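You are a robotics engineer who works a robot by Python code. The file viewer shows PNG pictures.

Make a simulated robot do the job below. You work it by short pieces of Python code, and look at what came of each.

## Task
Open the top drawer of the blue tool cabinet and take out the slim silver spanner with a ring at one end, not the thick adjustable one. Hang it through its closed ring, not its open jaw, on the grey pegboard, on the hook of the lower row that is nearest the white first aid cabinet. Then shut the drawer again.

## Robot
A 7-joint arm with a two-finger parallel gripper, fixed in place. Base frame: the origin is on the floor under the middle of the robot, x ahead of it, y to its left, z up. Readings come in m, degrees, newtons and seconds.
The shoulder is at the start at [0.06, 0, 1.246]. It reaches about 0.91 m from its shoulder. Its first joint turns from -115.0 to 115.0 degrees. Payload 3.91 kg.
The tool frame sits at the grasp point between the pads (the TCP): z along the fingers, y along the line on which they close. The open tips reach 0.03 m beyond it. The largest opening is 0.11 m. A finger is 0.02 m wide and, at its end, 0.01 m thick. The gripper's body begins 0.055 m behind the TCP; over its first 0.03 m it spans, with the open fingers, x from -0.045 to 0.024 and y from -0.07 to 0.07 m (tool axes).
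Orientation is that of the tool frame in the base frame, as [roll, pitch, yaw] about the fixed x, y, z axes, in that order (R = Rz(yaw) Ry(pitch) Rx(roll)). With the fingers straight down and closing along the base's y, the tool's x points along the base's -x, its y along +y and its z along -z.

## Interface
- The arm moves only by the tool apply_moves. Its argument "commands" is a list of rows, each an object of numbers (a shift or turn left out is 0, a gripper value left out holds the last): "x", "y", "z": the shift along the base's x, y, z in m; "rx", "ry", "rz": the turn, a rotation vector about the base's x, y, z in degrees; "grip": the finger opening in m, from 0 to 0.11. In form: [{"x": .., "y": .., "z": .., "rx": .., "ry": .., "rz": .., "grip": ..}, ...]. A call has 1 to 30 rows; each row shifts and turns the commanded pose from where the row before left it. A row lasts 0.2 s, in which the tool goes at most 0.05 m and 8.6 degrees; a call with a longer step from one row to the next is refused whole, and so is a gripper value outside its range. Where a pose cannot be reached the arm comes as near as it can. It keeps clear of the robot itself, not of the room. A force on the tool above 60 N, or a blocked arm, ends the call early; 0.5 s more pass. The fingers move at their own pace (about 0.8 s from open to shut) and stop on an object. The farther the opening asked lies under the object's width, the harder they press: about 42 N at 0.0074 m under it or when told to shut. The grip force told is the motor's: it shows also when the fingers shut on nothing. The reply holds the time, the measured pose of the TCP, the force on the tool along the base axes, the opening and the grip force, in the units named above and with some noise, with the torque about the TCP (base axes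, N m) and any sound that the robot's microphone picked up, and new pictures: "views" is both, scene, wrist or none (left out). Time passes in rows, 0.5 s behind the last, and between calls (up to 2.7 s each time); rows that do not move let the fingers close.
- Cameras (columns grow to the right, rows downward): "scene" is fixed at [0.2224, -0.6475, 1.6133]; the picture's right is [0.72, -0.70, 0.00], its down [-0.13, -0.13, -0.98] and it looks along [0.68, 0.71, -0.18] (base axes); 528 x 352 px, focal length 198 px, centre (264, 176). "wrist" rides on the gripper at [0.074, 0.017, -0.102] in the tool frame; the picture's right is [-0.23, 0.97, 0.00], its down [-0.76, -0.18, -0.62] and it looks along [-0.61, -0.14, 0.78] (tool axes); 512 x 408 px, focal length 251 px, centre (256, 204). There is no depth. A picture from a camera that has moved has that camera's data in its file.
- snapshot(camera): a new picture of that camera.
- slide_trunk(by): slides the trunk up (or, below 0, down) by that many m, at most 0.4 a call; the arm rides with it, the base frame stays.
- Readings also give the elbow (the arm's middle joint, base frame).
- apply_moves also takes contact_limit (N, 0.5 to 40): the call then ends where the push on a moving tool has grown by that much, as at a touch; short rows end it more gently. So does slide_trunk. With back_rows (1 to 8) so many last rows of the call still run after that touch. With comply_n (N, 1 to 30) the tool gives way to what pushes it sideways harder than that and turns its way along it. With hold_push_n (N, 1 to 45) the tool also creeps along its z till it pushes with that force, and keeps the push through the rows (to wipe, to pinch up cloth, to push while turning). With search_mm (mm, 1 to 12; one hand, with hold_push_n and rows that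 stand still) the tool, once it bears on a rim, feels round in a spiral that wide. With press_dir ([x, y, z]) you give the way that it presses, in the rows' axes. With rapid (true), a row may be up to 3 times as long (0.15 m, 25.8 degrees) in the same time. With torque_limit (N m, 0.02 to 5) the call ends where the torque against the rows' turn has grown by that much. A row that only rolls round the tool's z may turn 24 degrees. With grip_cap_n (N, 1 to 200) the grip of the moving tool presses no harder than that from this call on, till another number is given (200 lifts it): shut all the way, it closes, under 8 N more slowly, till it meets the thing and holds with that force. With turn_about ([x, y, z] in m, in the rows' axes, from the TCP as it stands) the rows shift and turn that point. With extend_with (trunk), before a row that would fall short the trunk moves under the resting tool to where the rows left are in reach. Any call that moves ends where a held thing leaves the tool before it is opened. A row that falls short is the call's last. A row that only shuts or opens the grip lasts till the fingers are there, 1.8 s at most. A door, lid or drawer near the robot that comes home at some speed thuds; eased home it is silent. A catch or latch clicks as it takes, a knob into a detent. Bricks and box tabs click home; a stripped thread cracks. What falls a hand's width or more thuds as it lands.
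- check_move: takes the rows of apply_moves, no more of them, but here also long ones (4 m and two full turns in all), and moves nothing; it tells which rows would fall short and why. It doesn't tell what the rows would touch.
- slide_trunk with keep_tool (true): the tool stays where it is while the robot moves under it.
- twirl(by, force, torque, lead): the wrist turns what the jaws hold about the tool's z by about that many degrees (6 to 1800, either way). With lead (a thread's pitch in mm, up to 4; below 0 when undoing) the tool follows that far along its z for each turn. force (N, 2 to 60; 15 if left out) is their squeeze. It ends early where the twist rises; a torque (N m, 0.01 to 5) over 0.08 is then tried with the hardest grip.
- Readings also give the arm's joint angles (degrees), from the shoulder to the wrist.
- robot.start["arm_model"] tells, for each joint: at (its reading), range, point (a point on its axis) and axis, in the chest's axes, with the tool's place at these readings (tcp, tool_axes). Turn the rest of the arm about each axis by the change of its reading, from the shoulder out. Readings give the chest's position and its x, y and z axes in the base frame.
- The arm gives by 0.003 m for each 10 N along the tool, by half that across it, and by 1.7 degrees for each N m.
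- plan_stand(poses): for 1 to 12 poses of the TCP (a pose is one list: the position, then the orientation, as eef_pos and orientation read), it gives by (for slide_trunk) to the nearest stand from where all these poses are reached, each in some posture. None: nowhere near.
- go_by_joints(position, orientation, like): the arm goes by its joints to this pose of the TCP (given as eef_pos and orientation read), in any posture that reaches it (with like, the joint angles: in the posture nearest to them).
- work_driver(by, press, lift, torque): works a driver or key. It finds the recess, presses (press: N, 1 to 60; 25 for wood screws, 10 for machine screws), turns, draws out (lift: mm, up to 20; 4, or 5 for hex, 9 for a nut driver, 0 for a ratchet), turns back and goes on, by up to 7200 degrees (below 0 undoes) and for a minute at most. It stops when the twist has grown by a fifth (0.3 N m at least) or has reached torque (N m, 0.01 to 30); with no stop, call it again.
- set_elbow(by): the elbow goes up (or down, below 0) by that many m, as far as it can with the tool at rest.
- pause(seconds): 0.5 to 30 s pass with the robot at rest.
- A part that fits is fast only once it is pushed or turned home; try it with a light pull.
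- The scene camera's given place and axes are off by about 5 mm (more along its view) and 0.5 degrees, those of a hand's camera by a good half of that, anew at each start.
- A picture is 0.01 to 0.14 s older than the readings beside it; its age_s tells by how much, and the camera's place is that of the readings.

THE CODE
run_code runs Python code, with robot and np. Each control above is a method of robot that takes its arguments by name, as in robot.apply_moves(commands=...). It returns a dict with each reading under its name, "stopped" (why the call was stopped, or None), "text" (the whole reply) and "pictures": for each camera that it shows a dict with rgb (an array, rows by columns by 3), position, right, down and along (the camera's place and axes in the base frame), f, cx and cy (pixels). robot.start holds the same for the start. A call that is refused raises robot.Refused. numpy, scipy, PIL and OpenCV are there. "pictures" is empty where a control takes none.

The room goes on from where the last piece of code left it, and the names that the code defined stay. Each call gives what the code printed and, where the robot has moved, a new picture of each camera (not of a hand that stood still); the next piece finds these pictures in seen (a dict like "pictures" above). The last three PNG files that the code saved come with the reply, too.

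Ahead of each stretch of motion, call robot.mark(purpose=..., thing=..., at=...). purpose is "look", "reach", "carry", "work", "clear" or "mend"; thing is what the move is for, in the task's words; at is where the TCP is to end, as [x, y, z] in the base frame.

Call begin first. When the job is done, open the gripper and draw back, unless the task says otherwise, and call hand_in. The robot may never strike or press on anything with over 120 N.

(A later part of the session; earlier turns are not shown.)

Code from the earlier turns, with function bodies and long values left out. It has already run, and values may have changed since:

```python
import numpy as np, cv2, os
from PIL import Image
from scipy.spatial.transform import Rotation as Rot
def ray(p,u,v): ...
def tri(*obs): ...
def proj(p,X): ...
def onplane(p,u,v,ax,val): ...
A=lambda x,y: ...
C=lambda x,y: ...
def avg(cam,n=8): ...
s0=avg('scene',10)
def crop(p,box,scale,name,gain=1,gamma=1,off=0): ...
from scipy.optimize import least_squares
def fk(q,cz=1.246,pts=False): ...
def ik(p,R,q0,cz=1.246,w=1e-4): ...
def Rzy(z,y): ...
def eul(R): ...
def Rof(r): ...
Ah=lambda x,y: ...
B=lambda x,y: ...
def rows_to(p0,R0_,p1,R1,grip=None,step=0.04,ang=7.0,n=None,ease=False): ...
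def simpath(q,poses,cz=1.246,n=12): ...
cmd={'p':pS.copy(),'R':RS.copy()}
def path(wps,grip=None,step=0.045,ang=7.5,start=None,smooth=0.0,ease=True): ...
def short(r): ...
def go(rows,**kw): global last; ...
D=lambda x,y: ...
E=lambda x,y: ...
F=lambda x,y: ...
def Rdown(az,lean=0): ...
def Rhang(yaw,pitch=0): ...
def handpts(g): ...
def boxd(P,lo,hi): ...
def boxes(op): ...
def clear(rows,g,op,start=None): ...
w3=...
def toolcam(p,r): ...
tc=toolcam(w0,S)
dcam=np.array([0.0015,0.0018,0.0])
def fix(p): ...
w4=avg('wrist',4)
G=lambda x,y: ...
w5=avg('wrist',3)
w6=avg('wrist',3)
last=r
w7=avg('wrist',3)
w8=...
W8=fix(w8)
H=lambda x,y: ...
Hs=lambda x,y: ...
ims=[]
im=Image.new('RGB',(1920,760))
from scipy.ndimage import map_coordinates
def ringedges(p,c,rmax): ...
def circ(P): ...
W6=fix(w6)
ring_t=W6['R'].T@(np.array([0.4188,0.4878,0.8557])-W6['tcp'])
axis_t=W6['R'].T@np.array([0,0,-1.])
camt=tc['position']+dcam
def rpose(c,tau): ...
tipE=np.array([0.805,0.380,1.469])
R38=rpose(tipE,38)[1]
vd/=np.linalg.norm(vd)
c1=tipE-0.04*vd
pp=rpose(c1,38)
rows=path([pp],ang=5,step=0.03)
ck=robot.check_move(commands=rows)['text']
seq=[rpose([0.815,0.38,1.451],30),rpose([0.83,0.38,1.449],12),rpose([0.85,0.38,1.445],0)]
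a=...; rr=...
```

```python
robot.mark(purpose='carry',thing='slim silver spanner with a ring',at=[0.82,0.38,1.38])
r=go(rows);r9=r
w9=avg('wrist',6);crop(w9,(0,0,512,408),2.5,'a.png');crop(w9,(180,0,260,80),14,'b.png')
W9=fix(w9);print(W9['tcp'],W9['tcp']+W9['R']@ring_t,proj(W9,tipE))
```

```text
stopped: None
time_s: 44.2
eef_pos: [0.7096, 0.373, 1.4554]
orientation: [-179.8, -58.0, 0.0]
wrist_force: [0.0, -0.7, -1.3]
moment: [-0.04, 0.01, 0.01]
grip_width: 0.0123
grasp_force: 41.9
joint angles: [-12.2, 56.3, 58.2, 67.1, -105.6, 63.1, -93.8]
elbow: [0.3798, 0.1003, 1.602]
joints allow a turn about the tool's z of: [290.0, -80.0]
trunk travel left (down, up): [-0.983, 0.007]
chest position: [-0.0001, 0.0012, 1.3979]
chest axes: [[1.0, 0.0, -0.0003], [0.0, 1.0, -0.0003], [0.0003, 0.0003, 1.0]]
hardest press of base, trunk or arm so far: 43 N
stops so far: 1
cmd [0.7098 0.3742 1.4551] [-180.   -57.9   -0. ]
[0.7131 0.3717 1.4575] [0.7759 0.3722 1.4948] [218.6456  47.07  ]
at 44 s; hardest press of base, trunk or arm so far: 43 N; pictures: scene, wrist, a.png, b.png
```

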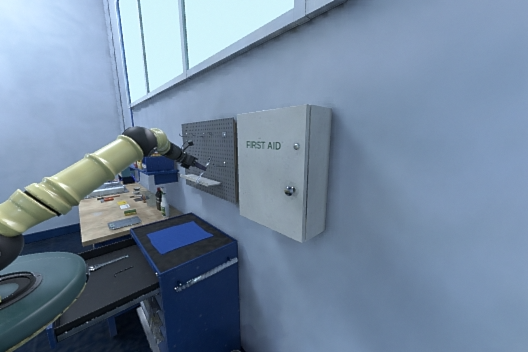

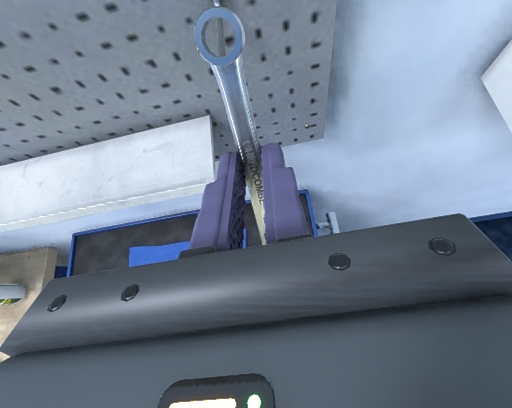

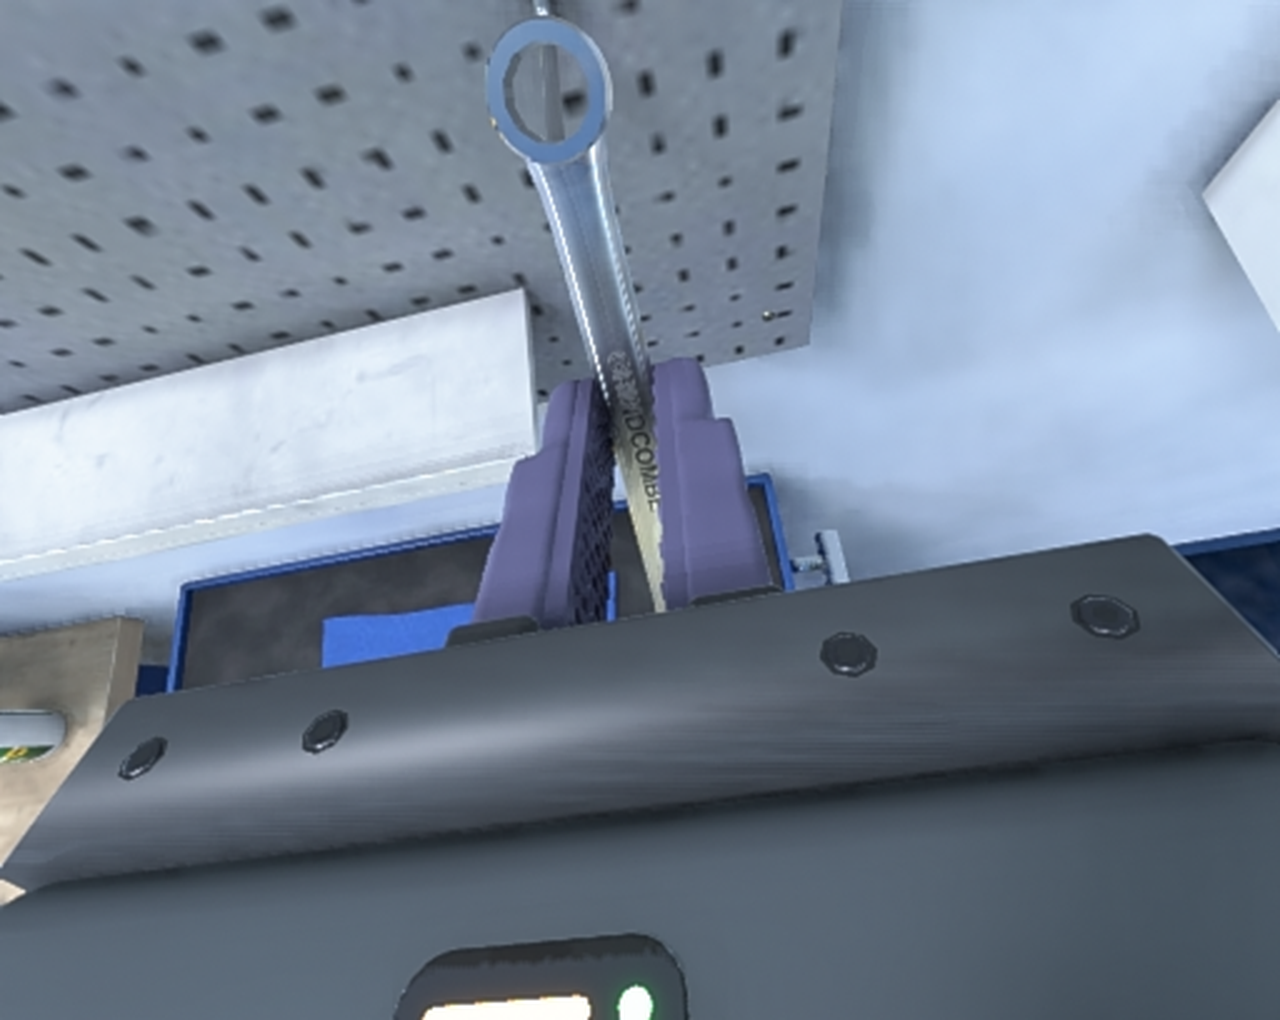

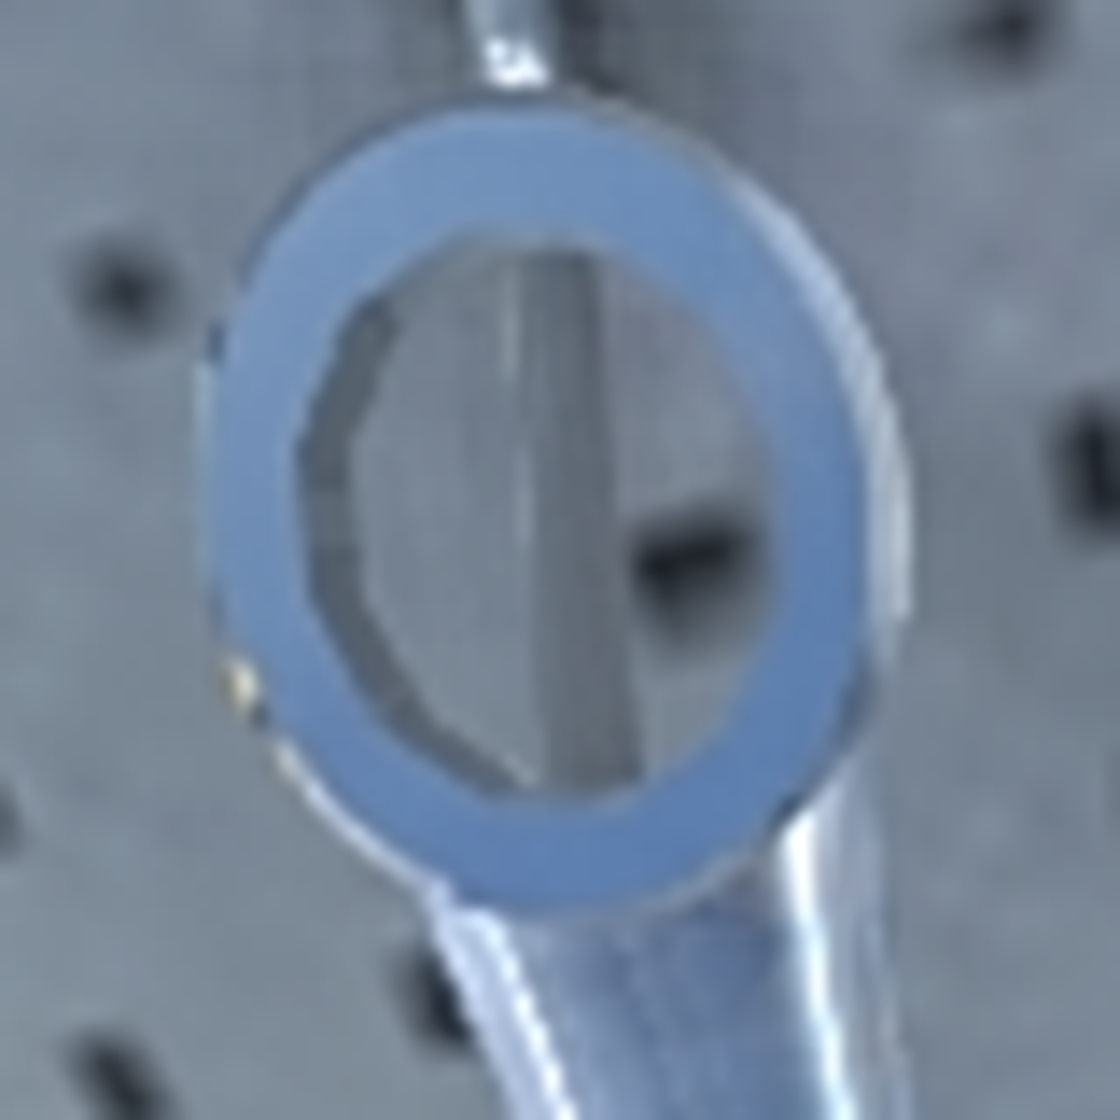

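```python
K=lambda x,y:(180+x/14,y/14)
print('root',tri((W8,*H(310,625)),(W9,*K(515,65))))
print('screw',tri((W8,*D(935,497)),(W9,*D(768,316))))
print('corner',tri((W8,*D(975,540)),(W9,*D(808,345))))
o,d1=ray(W9,*K(557,260));_,d2=ray(W9,*K(593,780));n=np.cross(d1,d2);n/=np.linalg.norm(n);print(o,n)
for nm,uv in[('tip',(620,345)),('bend',(590,760)),('mid',(450,720)),('root',(305,660))]:
    o8,d8=ray(W8,*H(*uv));t=((o-o8)@n)/(d8@n);P=o8+t*d8;print(nm,P,(proj(W9,P)-[180,0])*14)
def rect(p,X,ys=(0.50,0.27),zs=(1.52,1.21),s=3000):
    Y,Z=np.meshgrid(np.arange(ys[0],ys[1],-1/s),np.arange(zs[0],zs[1],-1/s))
    d=np.stack([np.full_like(Y,X),Y,Z],-1)-p['position'];z=d@p['along']
    u=p['cx']+p['f']*(d@p['right'])/z-.5;v=p['cy']+p['f']*(d@p['down'])/z-.5
    return cv2.remap(p['rgb'],u.astype(np.float32),v.astype(np.float32),cv2.INTER_CUBIC)
Image.fromarray(np.hstack([rect(W8,.885),rect(W9,.885)])).save('a.png')
```

```text
root (array([0.875 , 0.383 , 1.4499]), [0.0002, 0.0002])
screw (array([0.8808, 0.3131, 1.2621]), [0.001, 0.001])
corner (array([0.8795, 0.2887, 1.225 ]), [0.0012, 0.0012])
[0.6643 0.3536 1.5738] [0.0228 0.9662 0.2566]
tip [0.8106 0.3785 1.4672] [579.8562 594.5026]
bend [0.802  0.3827 1.4519] [ 611.2337 1047.7042]
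mid [0.8358 0.3826 1.4494] [579.0497 582.8536]
root [0.8825 0.3821 1.4469] [540.6931  28.8491]
at 44 s; hardest press of base, trunk or arm so far: 43 N; pictures: a.png
```

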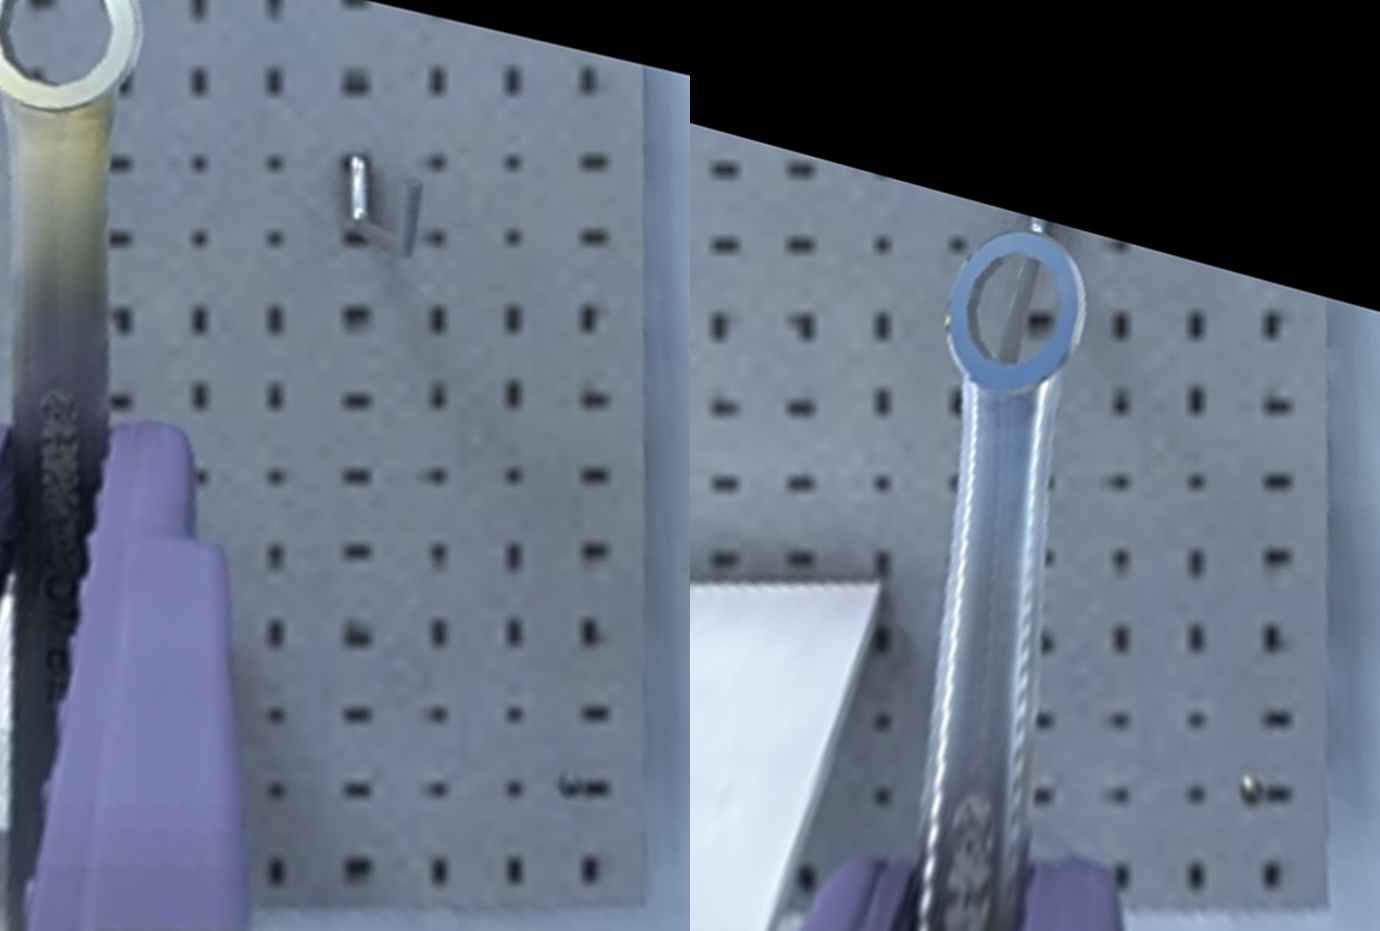

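```python
def blobs(p,X):
    im=rect(p,X).astype(np.float32).mean(2);bg=cv2.medianBlur(im.astype(np.uint8),41).astype(np.float32)
    dk=np.clip(bg-im,0,None);m=((dk>28)&(im>5)).astype(np.uint8);n,lab,st,ce=cv2.connectedComponentsWithStats(m);out=[]
    for i in range(1,n):
        if 40<st[i,4]<600 and st[i,2]<34 and st[i,3]<34:
            yy,xx=np.nonzero(lab==i);w=dk[yy,xx];out.append([X,0.5-(xx@w/w.sum())/3000,1.52-(yy@w/w.sum())/3000])
    return np.array(out)
b8=blobs(W8,.879);b9=blobs(W9,.879)
M=[]
for a in b8:
    j=np.linalg.norm(b9-a,axis=1).argmin()
    if np.linalg.norm(b9[j]-a)<0.004:M.append((proj(W8,a),proj(W9,b9[j])))
T=np.array([tri((W8,*a),(W9,*b))[0] for a,b in M]);print(len(M),np.median(T[:,0]),T[:,0].std())
def shifted(p,t,rv=(0,0,0)):
    q=dict(p);R=Rot.from_rotvec(rv).as_matrix();q['position']=p['position']+t
    for k in('right','down','along'):q[k]=R@p[k]
    return q
def res(x):
    q=shifted(W8,x[1:4],x[4:7]);r=[]
    for a,b in M:r+=list((proj(q,onplane(W9,*b,0,x[0]))-a)/0.4)
    return np.r_[r,x[1:4]/0.0015,x[4:7]/np.radians(0.2)]
so=least_squares(res,[.879,0,0,0,0,0,0],loss='soft_l1');print(so.x,np.std(so.fun))
W8c=shifted(W8,so.x[1:4],so.x[4:7])
print('root',tri((W8c,*H(310,625)),(W9,*K(515,65))))
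for nm,uv in[('bend',(590,760)),('mid',(450,720)),('root',(305,660))]:
    o8,d8=ray(W8c,*H(*uv));t=((o-o8)@n)/(d8@n);P=o8+t*d8;print(nm,P)
for y in(0.382,0.383,0.384):
    Ps=[onplane(W8c,*H(*uv),1,y) for uv in[(620,345),(590,760),(305,660),(285,270)]];print(y,Ps,proj(W9,Ps[0]))
```

```text
40 0.8800800500483403 0.0012299131928331037
[ 0.8804  0.0013  0.0004 -0.0013 -0.0005 -0.0035  0.0018] 1.3592834557120226
root (array([0.8763, 0.3835, 1.4494]), [0.0003, 0.0003])
bend [0.8067 0.3829 1.451 ]
mid [0.8414 0.3827 1.4485]
root [0.8895 0.3822 1.446 ]
0.382 [array([0.7993, 0.382 , 1.4682]), array([0.8109, 0.382 , 1.4502]), array([0.891 , 0.382 , 1.4458]), array([0.8852, 0.382 , 1.4669])] [216.5607  56.2019]
0.383 [array([0.7946, 0.383 , 1.4687]), array([0.806 , 0.383 , 1.4511]), array([0.8845, 0.383 , 1.4467]), array([0.8789, 0.383 , 1.4675])] [215.1647  61.7866]
0.384 [array([0.7899, 0.384 , 1.4692]), array([0.8011, 0.384 , 1.4519]), array([0.8781, 0.384 , 1.4476]), array([0.8726, 0.384 , 1.468 ])] [213.7313  67.5208]
at 44 s; hardest press of base, trunk or arm so far: 43 N; pictures: none, as the robot has not moved
```

```python
tipE=np.array([0.792,0.3835,1.469]);bendE=np.array([0.8035,0.3835,1.4515]);rootE=np.array([0.877,0.3835,1.447])
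off=(W9['tcp']+W9['R']@ring_t)-(cmd['p']+cmd['R']@ring_t);print(off)
c2=tipE-0.013*np.array([np.cos(np.radians(46)),0,-np.sin(np.radians(46))])
rows=path([rpose(c2-off,41)],step=0.008,ang=2)
r=go(rows)
w10=avg('wrist',8);crop(w10,(180,0,260,80),14,'b.png',gain=1.6,off=50)
W10=fix(w10);print(W10['tcp'],W10['tcp']+W10['R']@ring_t,[(proj(W10,P)-[180,0])*14 for P in(tipE,bendE,(bendE+rootE)/2)])
```

```text
[ 0.0031 -0.0024  0.0027]
stopped: None
time_s: 46.0
eef_pos: [0.7152, 0.3826, 1.4416]
orientation: [179.4, -55.0, 0.6]
wrist_force: [0.1, 0.4, -0.9]
moment: [-0.01, -0.01, -0.01]
grip_width: 0.0123
grasp_force: 42.0
joint angles: [-13.9, 59.5, 59.9, 62.2, -104.0, 64.5, -98.3]
elbow: [0.3847, 0.1161, 1.5781]
joints allow a turn about the tool's z of: [300.0, -70.0]
trunk travel left (down, up): [-0.983, 0.007]
chest position: [-0.0001, 0.0008, 1.3992]
chest axes: [[1.0, 0.0, -0.0003], [0.0, 1.0, -0.0002], [0.0003, 0.0002, 1.0]]
hardest press of base, trunk or arm so far: 43 N
stops so far: 1
cmd [0.715  0.3855 1.442 ] [-180.   -54.9   -0. ]
[0.7175 0.3821 1.444 ] [0.7821 0.3829 1.478 ] [array([605.6759, 549.3446]), array([709.5301, 715.2283]), array([642.7781, 131.1124])]
at 46 s; hardest press of base, trunk or arm so far: 43 N; pictures: scene, wrist, b.png
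```

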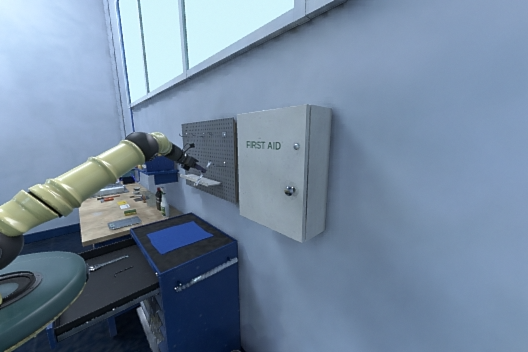

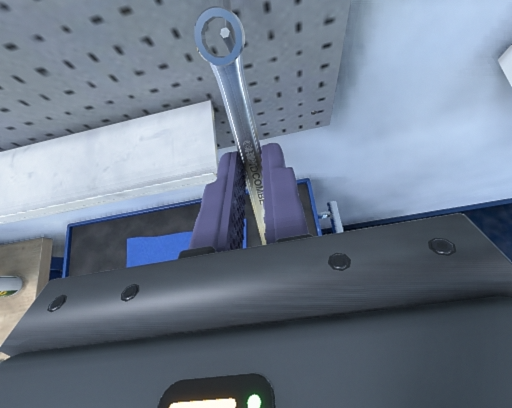

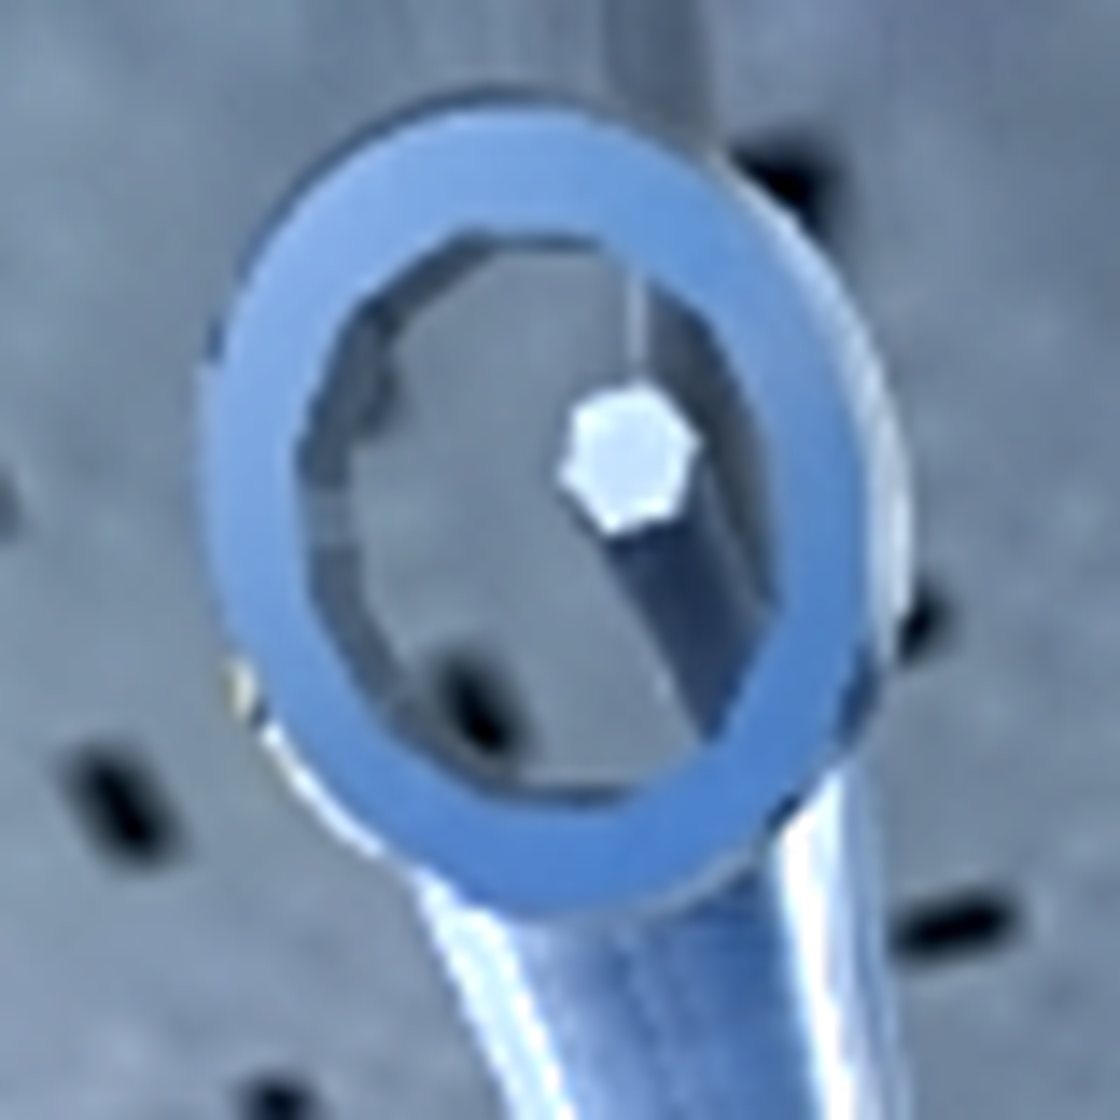

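```python
tipM,e=tri((W8c,*H(620,335)),(W10,*K(630,458)));print(tipM,e)
o,d1=ray(W10,*K(630,458));_,d2=ray(W10,*K(752,680));n2=np.cross(d1,d2);n2/=np.linalg.norm(n2);print(n2)
o8,d8=ray(W8c,*H(590,760));t=((o-o8)@n2)/(d8@n2);print('bend',o8+t*d8)
for y in(0.382,0.383,0.384):
    a=onplane(W10,*K(630,458),1,y);b=onplane(W10,*K(752,680),1,y);c=onplane(W10,*K(655,50),1,y)
    print(y,a,b,np.degrees(np.arctan2(a[2]-b[2],b[0]-a[0])),c)
b10=blobs(W10,.880);b9=blobs(W9,.880);dd=[]
for a in b10:
    j=np.linalg.norm(b9-a,axis=1).argmin()
    if np.linalg.norm(b9[j]-a)<0.004:dd.append(a-b9[j])
print(len(dd),np.median(dd,0))
cen=W10['tcp']+W10['R']@ring_t;print('tip in ring frame',Rot.from_euler('y',41,degrees=True).as_matrix().T@(tipM-cen))
```

```text
[0.7964 0.3824 1.4687] [0.0002, 0.0002]
[-0.2726  0.9462 -0.1741]
bend [0.8086 0.3825 1.4506]
0.382 [0.7945 0.382  1.4701] [0.8083 0.382  1.4484] 57.42805104466997 [0.8406 0.382  1.4522]
0.383 [0.8013 0.383  1.4648] [0.816  0.383  1.4418] 57.42805104466956 [0.8501 0.383  1.4458]
0.384 [0.8082 0.384  1.4595] [0.8237 0.384  1.4353] 57.42805104466985 [0.8597 0.384  1.4394]
49 [ 0.     -0.0001 -0.0006]
tip in ring frame [ 0.0168 -0.0004  0.0024]
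at 46 s; hardest press of base, trunk or arm so far: 43 N; pictures: none, as the robot has not moved
```

```python
tipE=tipM.copy();bendE=np.array([0.8086,0.3824,1.4506]);rootE=np.array([0.877,0.3824,1.447])
u1=(bendE-tipE)/np.linalg.norm(bendE-tipE);L1=np.linalg.norm(bendE-tipE);u2=(rootE-bendE)/np.linalg.norm(rootE-bendE)
def rodpt(s):return bendE+u1*s if s<0 else bendE+u2*s      # s=0 at the bend
def rodc(s):return (rodpt(s-.0045)+rodpt(s+.0045))/4+rodpt(s)/2
def tilt(s):return np.interp(s,[-.04,-.022,-.008,0,.008,.02,.034],[41,43,40,32,23,10,1])
rodP=np.array([rodpt(s) for s in np.arange(-L1,.068,.0003)])
def clr(c,tau):
    Q=(rodP-c)@Rot.from_euler('y',tau,degrees=True).as_matrix();rr=np.hypot(Q[:,1],Q[:,2])
    return np.hypot(np.maximum(abs(Q[:,0])-.0045,0),np.maximum(np.maximum(.0073-rr,rr-.0106),0)).min()-.0025
off=cen-(cmd['p']+cmd['R']@ring_t);print(off)
ss=np.r_[np.arange(-L1-.006,0.0121,.0025)]
cs=[(cen+(rodc(ss[0])-cen)*f,41+(tilt(ss[0])-41)*f) for f in(.15,.4,.7)]+[(rodc(s),tilt(s)) for s in ss]
print([round(clr(*a)*1000,1) for a in cs])
def rows_poses(ps):
    rows=[];a=(cmd['p'],cmd['R'])
    for b in ps:rows+=rows_to(*a,*b,n=1);a=b
    return rows
rows=rows_poses([rpose(c-off,t) for c,t in cs]);ck=robot.check_move(commands=rows)['text'];print(len(rows),ck)
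print('shelf',onplane(W10,211,101,0,.88),onplane(W10,100,200,2,1.328))
if ck.startswith('every'):
    robot.mark(purpose='carry',thing='slim silver spanner, ring onto the lower-row hook nearest the first aid cabinet',at=rpose(rodc(.034)-off,1)[0].tolist())
    r=go(rows,contact_limit=2.5)
    w11=avg('wrist',6);crop(w11,(180,0,260,80),14,'b.png',gain=1.6,off=50)
    W11=fix(w11);print(W11['tcp'],W11['tcp']+W11['R']@ring_t,cs[-1],[(proj(W11,P)-[180,0])*14 for P in(tipE,bendE,(bendE+rootE)/2)])
```

```text
[ 0.0023 -0.003   0.0023]
[np.float64(9.4), np.float64(7.6), np.float64(5.9), np.float64(3.5), np.float64(3.6), np.float64(3.6), np.float64(3.6), np.float64(3.5), np.float64(3.4), np.float64(3.4), np.float64(3.3), np.float64(3.3), np.float64(3.0), np.float64(3.0), np.float64(2.8), np.float64(2.5), np.float64(2.4), np.float64(2.7), np.float64(3.0)]
19 every row is in reach
shelf [0.88   0.4347 1.329 ] [0.7848 0.5746 1.328 ]
stopped: None
time_s: 50.5
eef_pos: [0.7661, 0.3837, 1.3938]
orientation: [179.0, -74.8, 1.0]
wrist_force: [-0.3, 1.0, -0.1]
moment: [0.0, -0.02, -0.02]
grip_width: 0.0123
grasp_force: 41.5
joint angles: [-16.6, 66.0, 48.5, 62.7, -131.2, 58.9, -75.1]
elbow: [0.4015, 0.131, 1.5327]
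joints allow a turn about the tool's z of: [270.0, -110.0]
trunk travel left (down, up): [-0.983, 0.007]
chest position: [0.0007, 0.0005, 1.3981]
chest axes: [[1.0, 0.0, -0.0003], [0.0, 1.0, -0.0002], [0.0003, 0.0002, 1.0]]
hardest press of base, trunk or arm so far: 43 N
stops so far: 1
cmd [0.7663 0.385  1.3942] [-180.      -74.6606   -0.    ]
[0.7686 0.3819 1.3962] [0.8179 0.3826 1.45  ] (array([0.8182, 0.3824, 1.4501]), np.float64(21.23940854885667)) [array([307.8112,  45.2185]), array([561.7768, 627.1682]), array([600.3501, 289.2712])]
at 50 s; hardest press of base, trunk or arm so far: 43 N; pictures: scene, wrist, b.png
```

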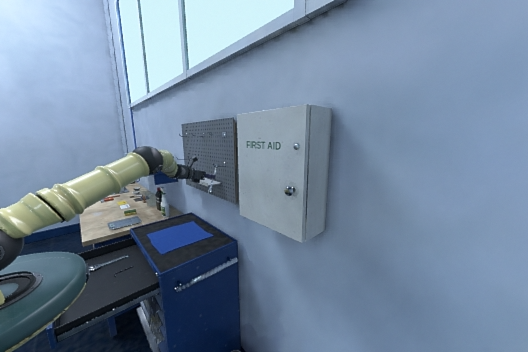

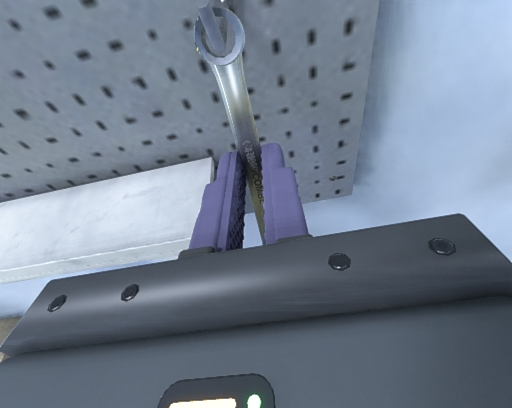

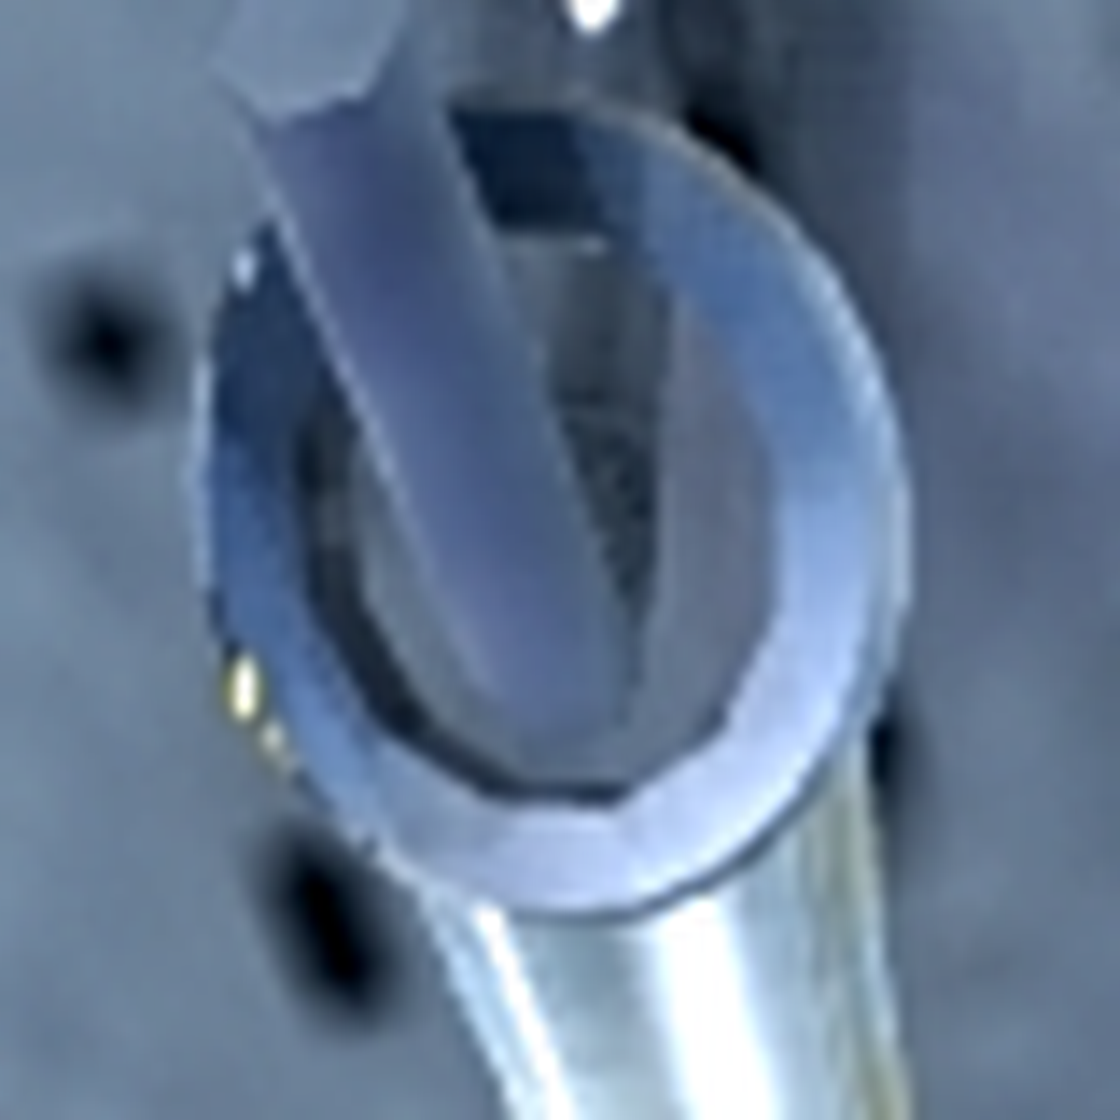

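```python
off=(W11['tcp']+W11['R']@ring_t)-(cmd['p']+cmd['R']@ring_t);print(off)
cs=[(rodc(s),tilt(s)) for s in np.arange(0.0125,0.0361,.0026)]
cs=cs[:-1]+[(cs[-1][0]+[0,0,-0.001],0.5)]
cs+=[(cs[-1][0]+[0.0002*k,0,-0.001*k],0.5) for k in(1,2,3,3.9)]
print([round(float(clr(*a))*1000,1) for a in cs])
rows=rows_poses([rpose(c-off,t) for c,t in cs]);ck=robot.check_move(commands=rows)['text'];print(len(rows),ck)
if ck.startswith('every'):
    r=go(rows+[{},{},{}],contact_limit=2.5)
    w12=avg('wrist',6);crop(w12,(180,0,260,80),14,'b.png',gain=1.6,off=50)
    W12=fix(w12);print(W12['tcp'],W12['tcp']+W12['R']@ring_t,cs[-1],[(proj(W12,P)-[180,0])*14 for P in(tipE,bendE,(bendE+rootE)/2)])
```

```text
[ 0.002  -0.0027  0.0023]
[3.4, 3.7, 4.0, 4.2, 4.4, 4.5, 4.7, 4.8, 4.7, 3.6, 2.6, 1.6, 0.6, -0.3]
14 every row is in reach
stopped: None
time_s: 54.2
eef_pos: [0.8145, 0.3824, 1.3747]
orientation: [0.6, -84.5, 179.5]
wrist_force: [0.5, 1.2, 1.5]
mean force: [0.38, 0.49, 0.52]
moment: [-0.05, 0.0, 0.01]
grip_width: 0.0123
grasp_force: 41.6
joint angles: [-26.4, 74.3, 23.9, 47.4, -145.7, 55.5, -50.7]
elbow: [0.3964, 0.186, 1.4693]
joints allow a turn about the tool's z of: [230.0, -140.0]
trunk travel left (down, up): [-0.983, 0.007]
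chest position: [0.0005, 0.0005, 1.3986]
chest axes: [[1.0, 0.0, -0.0001], [0.0, 1.0, -0.0002], [0.0001, 0.0002, 1.0]]
hardest press of base, trunk or arm so far: 43 N
stops so far: 1
cmd [0.8158 0.3847 1.3739] [  0.  -84.6 180. ]
[0.817  0.3821 1.3773] [0.8441 0.3827 1.4451] (array([0.8452, 0.3824, 1.4438]), 0.5) [array([ -201.4826, -1068.673 ]), array([294.322 , 236.2266]), array([536.9197, 388.9669])]
at 54 s; hardest press of base, trunk or arm so far: 43 N; pictures: scene, wrist, b.png
```

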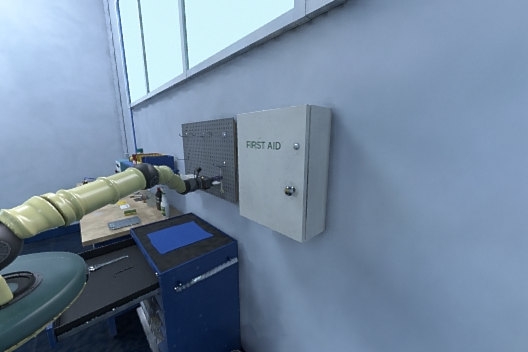

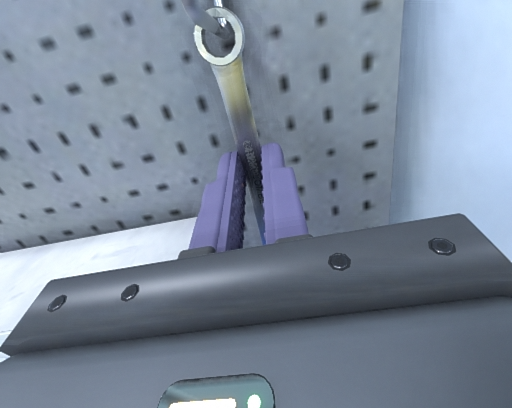

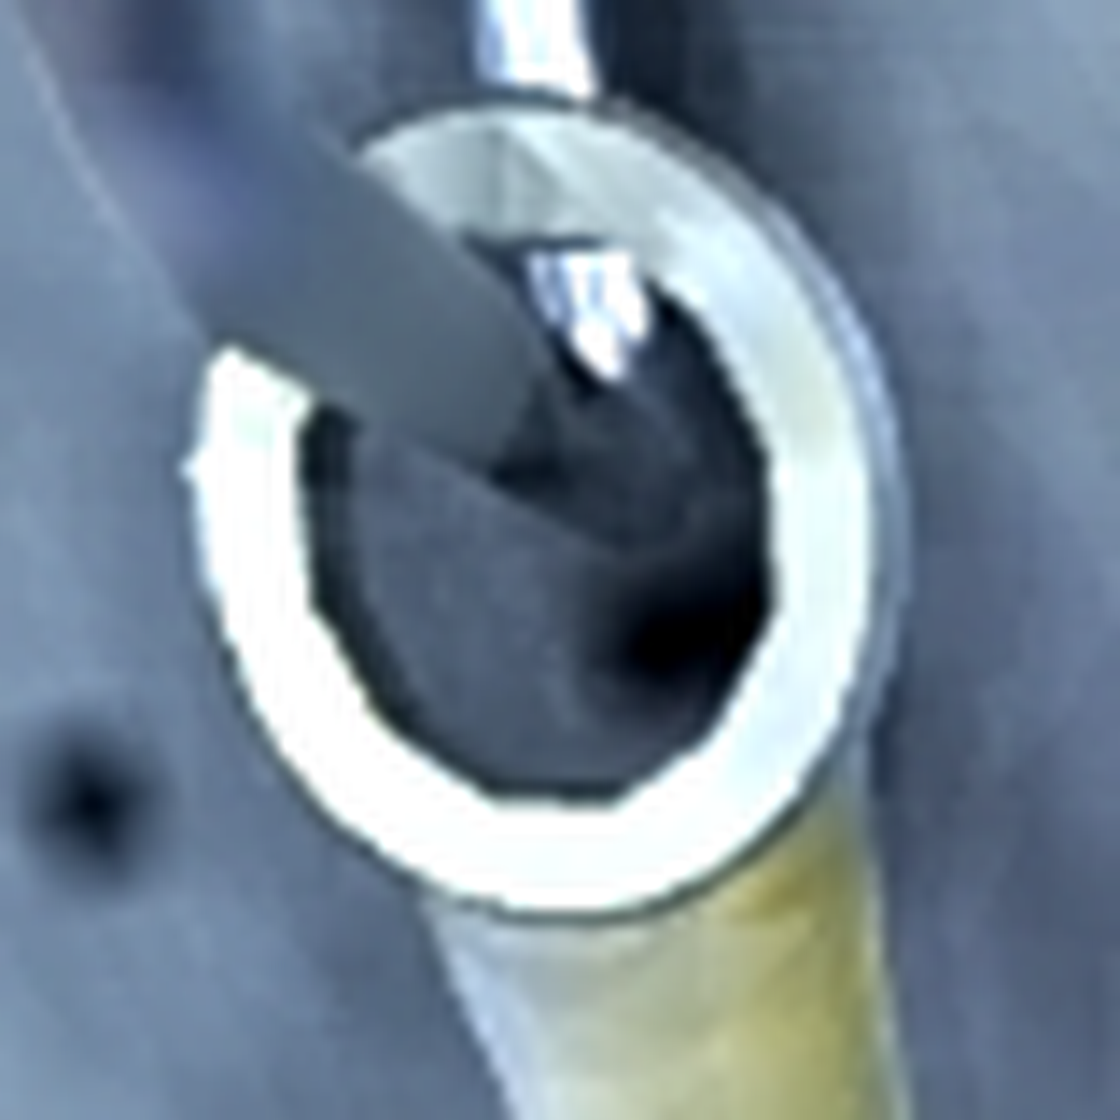

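```python
pb=cmd['p']+[-0.10,0.0,0.0]
robot.mark(purpose='clear',thing='slim silver spanner on its hook',at=pb.tolist())
rows=[dict(grip=0.045)]+path([(pb,cmd['R'])],grip=0.045,step=0.025)
r=go(rows)
w13=avg('wrist',3);crop(w13,(0,0,512,408),2.5,'a.png')
s6=avg('scene',6);crop(s6,(170,125,250,215),10,'b.png',gain=1.6,off=30)
```

```text
stopped: None
time_s: 56.4
eef_pos: [0.7156, 0.3833, 1.3746]
orientation: [0.6, -84.5, 179.5]
wrist_force: [0.1, -0.3, -0.2]
moment: [-0.01, -0.01, 0.0]
grip_width: 0.045
grasp_force: 0.1
joint angles: [-26.9, 62.2, 24.1, 78.4, -145.5, 73.6, -40.8]
elbow: [0.3732, 0.1764, 1.5489]
joints allow a turn about the tool's z of: [230.0, -250.0]
trunk travel left (down, up): [-0.983, 0.007]
chest position: [-0.0002, 0.0006, 1.3988]
chest axes: [[1.0, 0.0, -0.0003], [0.0, 1.0, -0.0001], [0.0003, 0.0001, 1.0]]
hardest press of base, trunk or arm so far: 43 N
stops so far: 1
cmd [0.7158 0.3847 1.3739] [  0.  -84.6 180. ]
at 56 s; hardest press of base, trunk or arm so far: 43 N; pictures: scene, wrist, a.png, b.png
```

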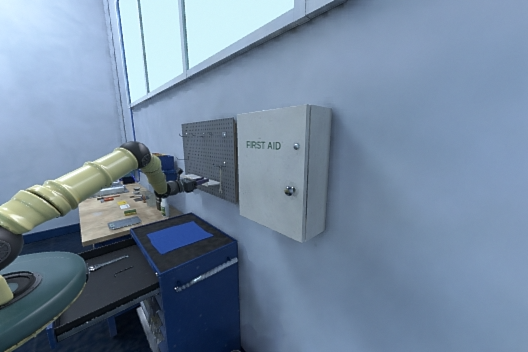

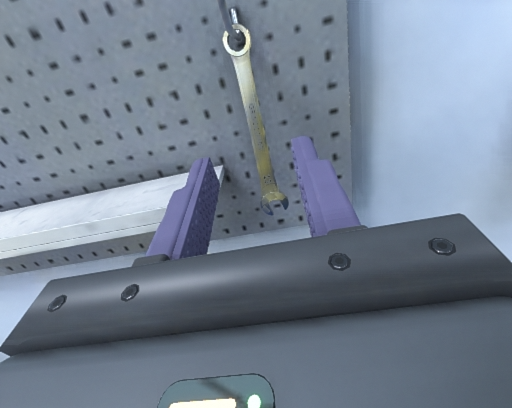

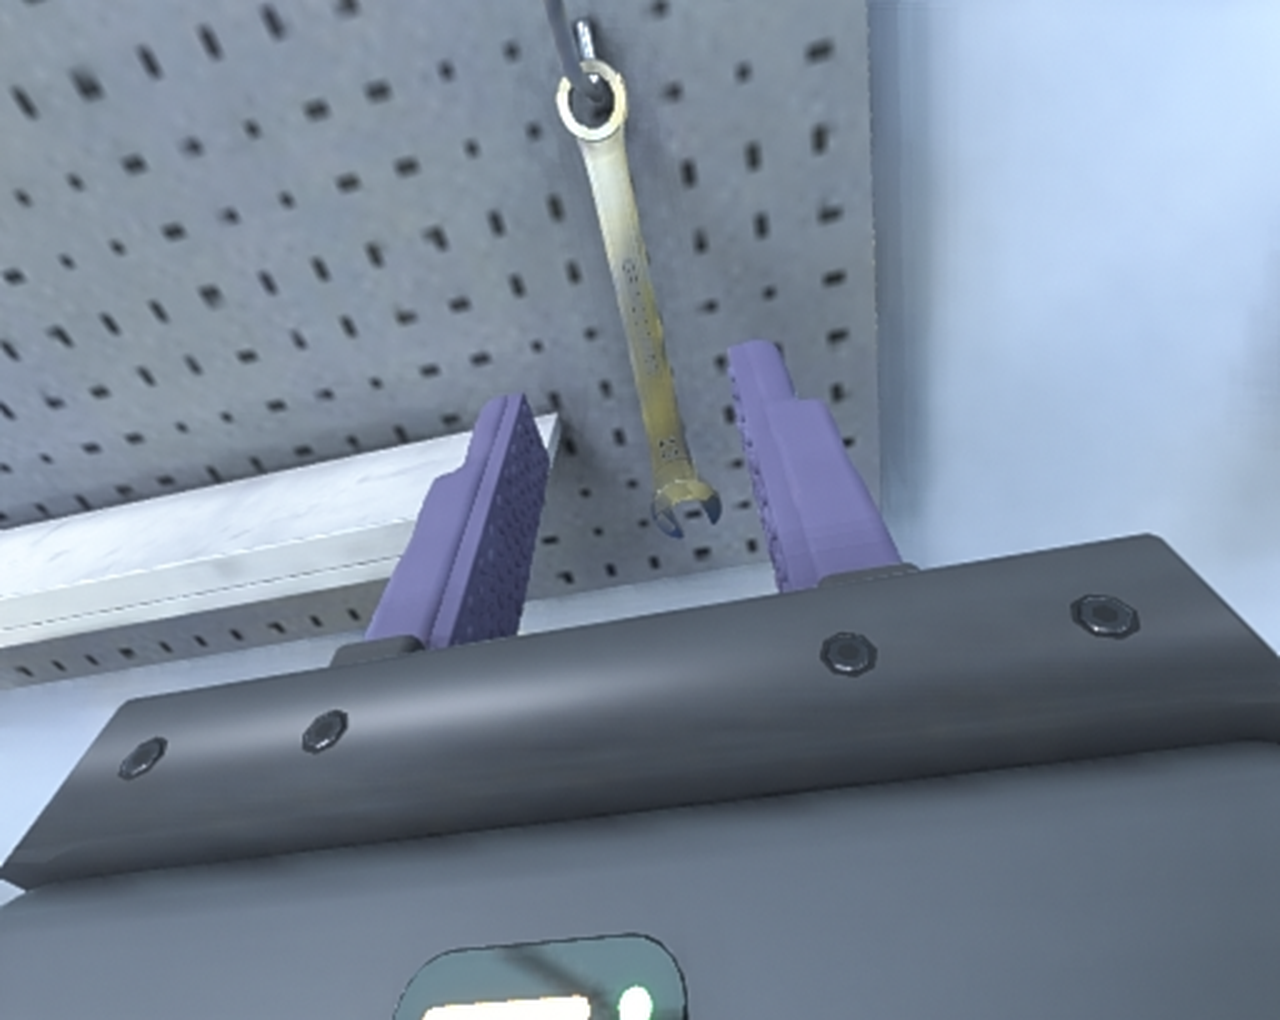

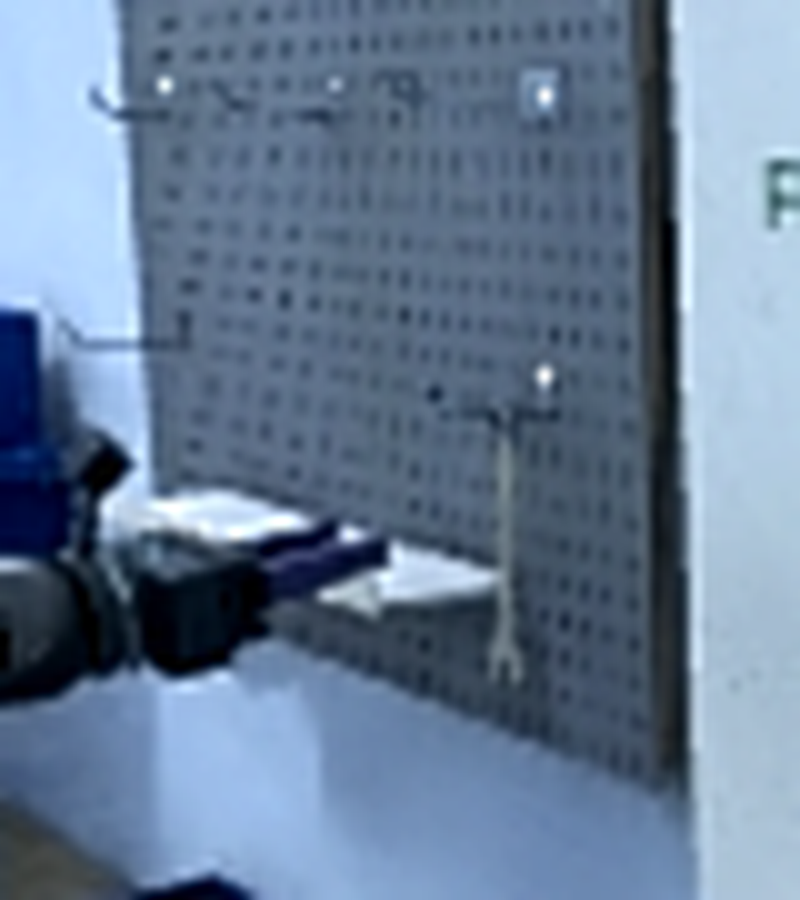

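```python
q=np.array(last['joint angles']);cz=last['chest position'][2]
Rpush=Rot.from_euler('x',10,degrees=True).as_matrix()@Rdown(0);print(Rpush[:,2])
for dz in(0,-0.2):
    print(dz)
    w=[([0.30,0.49,1.13],Rot.from_euler('x',6,degrees=True).as_matrix()@Rdown(0,30)),([0.02,0.56,1.03],Rpush),([-0.004,0.565,0.921],Rpush),([0.2,0.565,0.921],Rpush),([0.395,0.565,0.921],Rpush)]
    for o in simpath(q,w,cz+dz):print(*o)
rows=path(w[:3],grip=0.02);print(len(rows),robot.check_move(commands=rows)['text'])
print(robot.check_move(commands=rows_to(cmd['p'],cmd['R'],*w[0],n=3)+rows_to(*w[0],*w[1],n=3)+rows_to(*w[1],*w[2],n=2)+[dict(x=0.1)]*4)['text'])
print(robot.plan_stand(poses=[list(map(float,[*a,*eul(b)])) for a,b in w[2:]])['text'])
```

```text
[ 0.      0.1736 -0.9848]
0
[ -42.   69.   48.  103. -102.   65.  -32.] 0.0 [0.32 0.27 1.51]
[-59.  89.  60.  90. -99.  55. -26.] 0.0 [0.23 0.35 1.39]
[ -66.  101.   56.   76. -104.   49.  -27.] 0.0 [0.18 0.36 1.31]
[-47.  99.  52.  72. -95.  43. -54.] 0.0 [0.29 0.3  1.31]
[ -41.  106.   61.   39.  -76.   50. -100.] 0.0 [0.32 0.27 1.27]
-0.2
[-37.  47.  58. 102. -79.  69. -51.] 0.0 [0.28 0.2  1.45]
[-56.  67.  68.  96. -76.  62. -33.] 0.0 [0.23 0.32 1.34]
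[-62.  77.  60.  93. -87.  55. -26.] 0.0 [0.21 0.35 1.27]
[-42.  77.  60.  89. -82.  53. -52.] 0.0 [0.32 0.28 1.27]
[-33.  82.  60.  65. -69.  57. -88.] 0.0 [0.37 0.24 1.23]
23 every row is in reach
every row is in reach
by: -0.2
at 56 s; hardest press of base, trunk or arm so far: 43 N; pictures: scene, wrist
```

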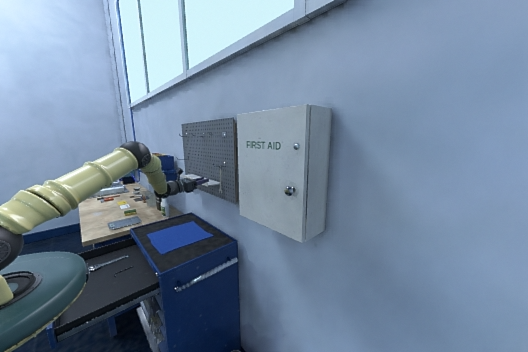

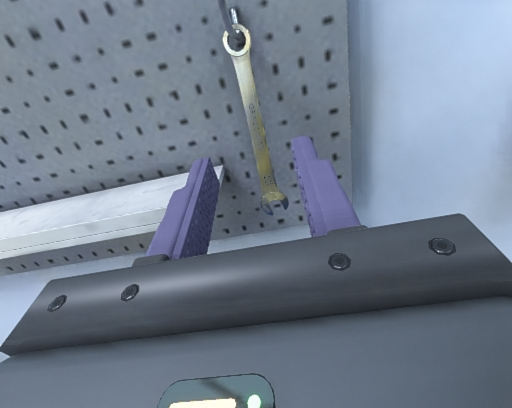

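```python
pre=np.array([0.0,0.575,0.921])
robot.mark(purpose='reach',thing='handle of the open top drawer',at=pre.tolist())
r=robot.slide_trunk(by=-0.2);last=r;short(r)
cmd['p']=cmd['p']+[0,0,-0.2]
w=[([0.30,0.50,1.10],Rot.from_euler('x',6,degrees=True).as_matrix()@Rdown(0,32)),([0.015,0.57,1.015],Rpush),(pre,Rpush)]
rows=path(w,grip=0.02);ck=robot.check_move(commands=rows)['text'];cl=clear(rows,0.045,.376);print(len(rows),ck,cl)
if r['stopped'] is None and ck.startswith('every') and min(c[1] for c in cl)>0.012:
    r=go(rows)
    w14=avg('wrist',2);crop(w14,(0,0,512,408),2.5,'a.png')
```

```text
stopped: None
time_s: 59.4
eef_pos: [0.7143, 0.3831, 1.1751]
orientation: [0.5, -84.5, 179.6]
wrist_force: [0.0, 0.9, 0.3]
moment: [0.01, 0.02, -0.01]
grip_width: 0.045
grasp_force: 0.0
joint angles: [-26.6, 62.3, 24.7, 78.3, -145.6, 73.8, -41.2]
elbow: [0.3754, 0.1758, 1.3493]
trunk travel left (down, up): [-0.783, 0.207]
chest position: [0.0005, -0.0006, 1.1985]
chest axes: [[1.0, 0.0, -0.0003], [0.0, 1.0, -0.0001], [0.0003, 0.0001, 1.0]]
hardest press of base, trunk or arm so far: 43 N
stops so far: 1
21 every row is in reach [('cab', 0.144), ('cab', 0.148), ('cab', 0.148), ('cab', 0.148), ('cab', 0.148), ('cab', 0.143), ('cab', 0.132), ('cab', 0.122), ('cab', 0.12), ('cab', 0.136), ('cab', 0.157), ('cab', 0.187), ('front', 0.163), ('front', 0.125), ('front', 0.091), ('front', 0.069), ('front', 0.056), ('front', 0.045), ('handle', 0.013), ('handle', 0.016), ('handle', 0.016)]
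stopped: None
time_s: 64.1
eef_pos: [0.0003, 0.5725, 0.9215]
orientation: [-170.0, 0.0, -0.1]
wrist_force: [-1.0, -0.3, -1.0]
moment: [-0.02, 0.01, 0.05]
grip_width: 0.0199
grasp_force: 0.0
joint angles: [-62.4, 77.0, 60.0, 91.3, -86.0, 55.3, -28.0]
elbow: [0.2086, 0.3574, 1.2701]
joints allow a turn about the tool's z of: [200.0, -140.0]
trunk travel left (down, up): [-0.783, 0.207]
chest position: [-0.0001, 0.0003, 1.2007]
chest axes: [[1.0, 0.0, -0.0001], [0.0, 1.0, -0.0001], [0.0001, 0.0001, 1.0]]
hardest press of base, trunk or arm so far: 43 N
stops so far: 1
cmd [0.    0.575 0.921] [-170.    0.   -0.]
at 64 s; hardest press of base, trunk or arm so far: 43 N; pictures: scene, wrist, a.png
```

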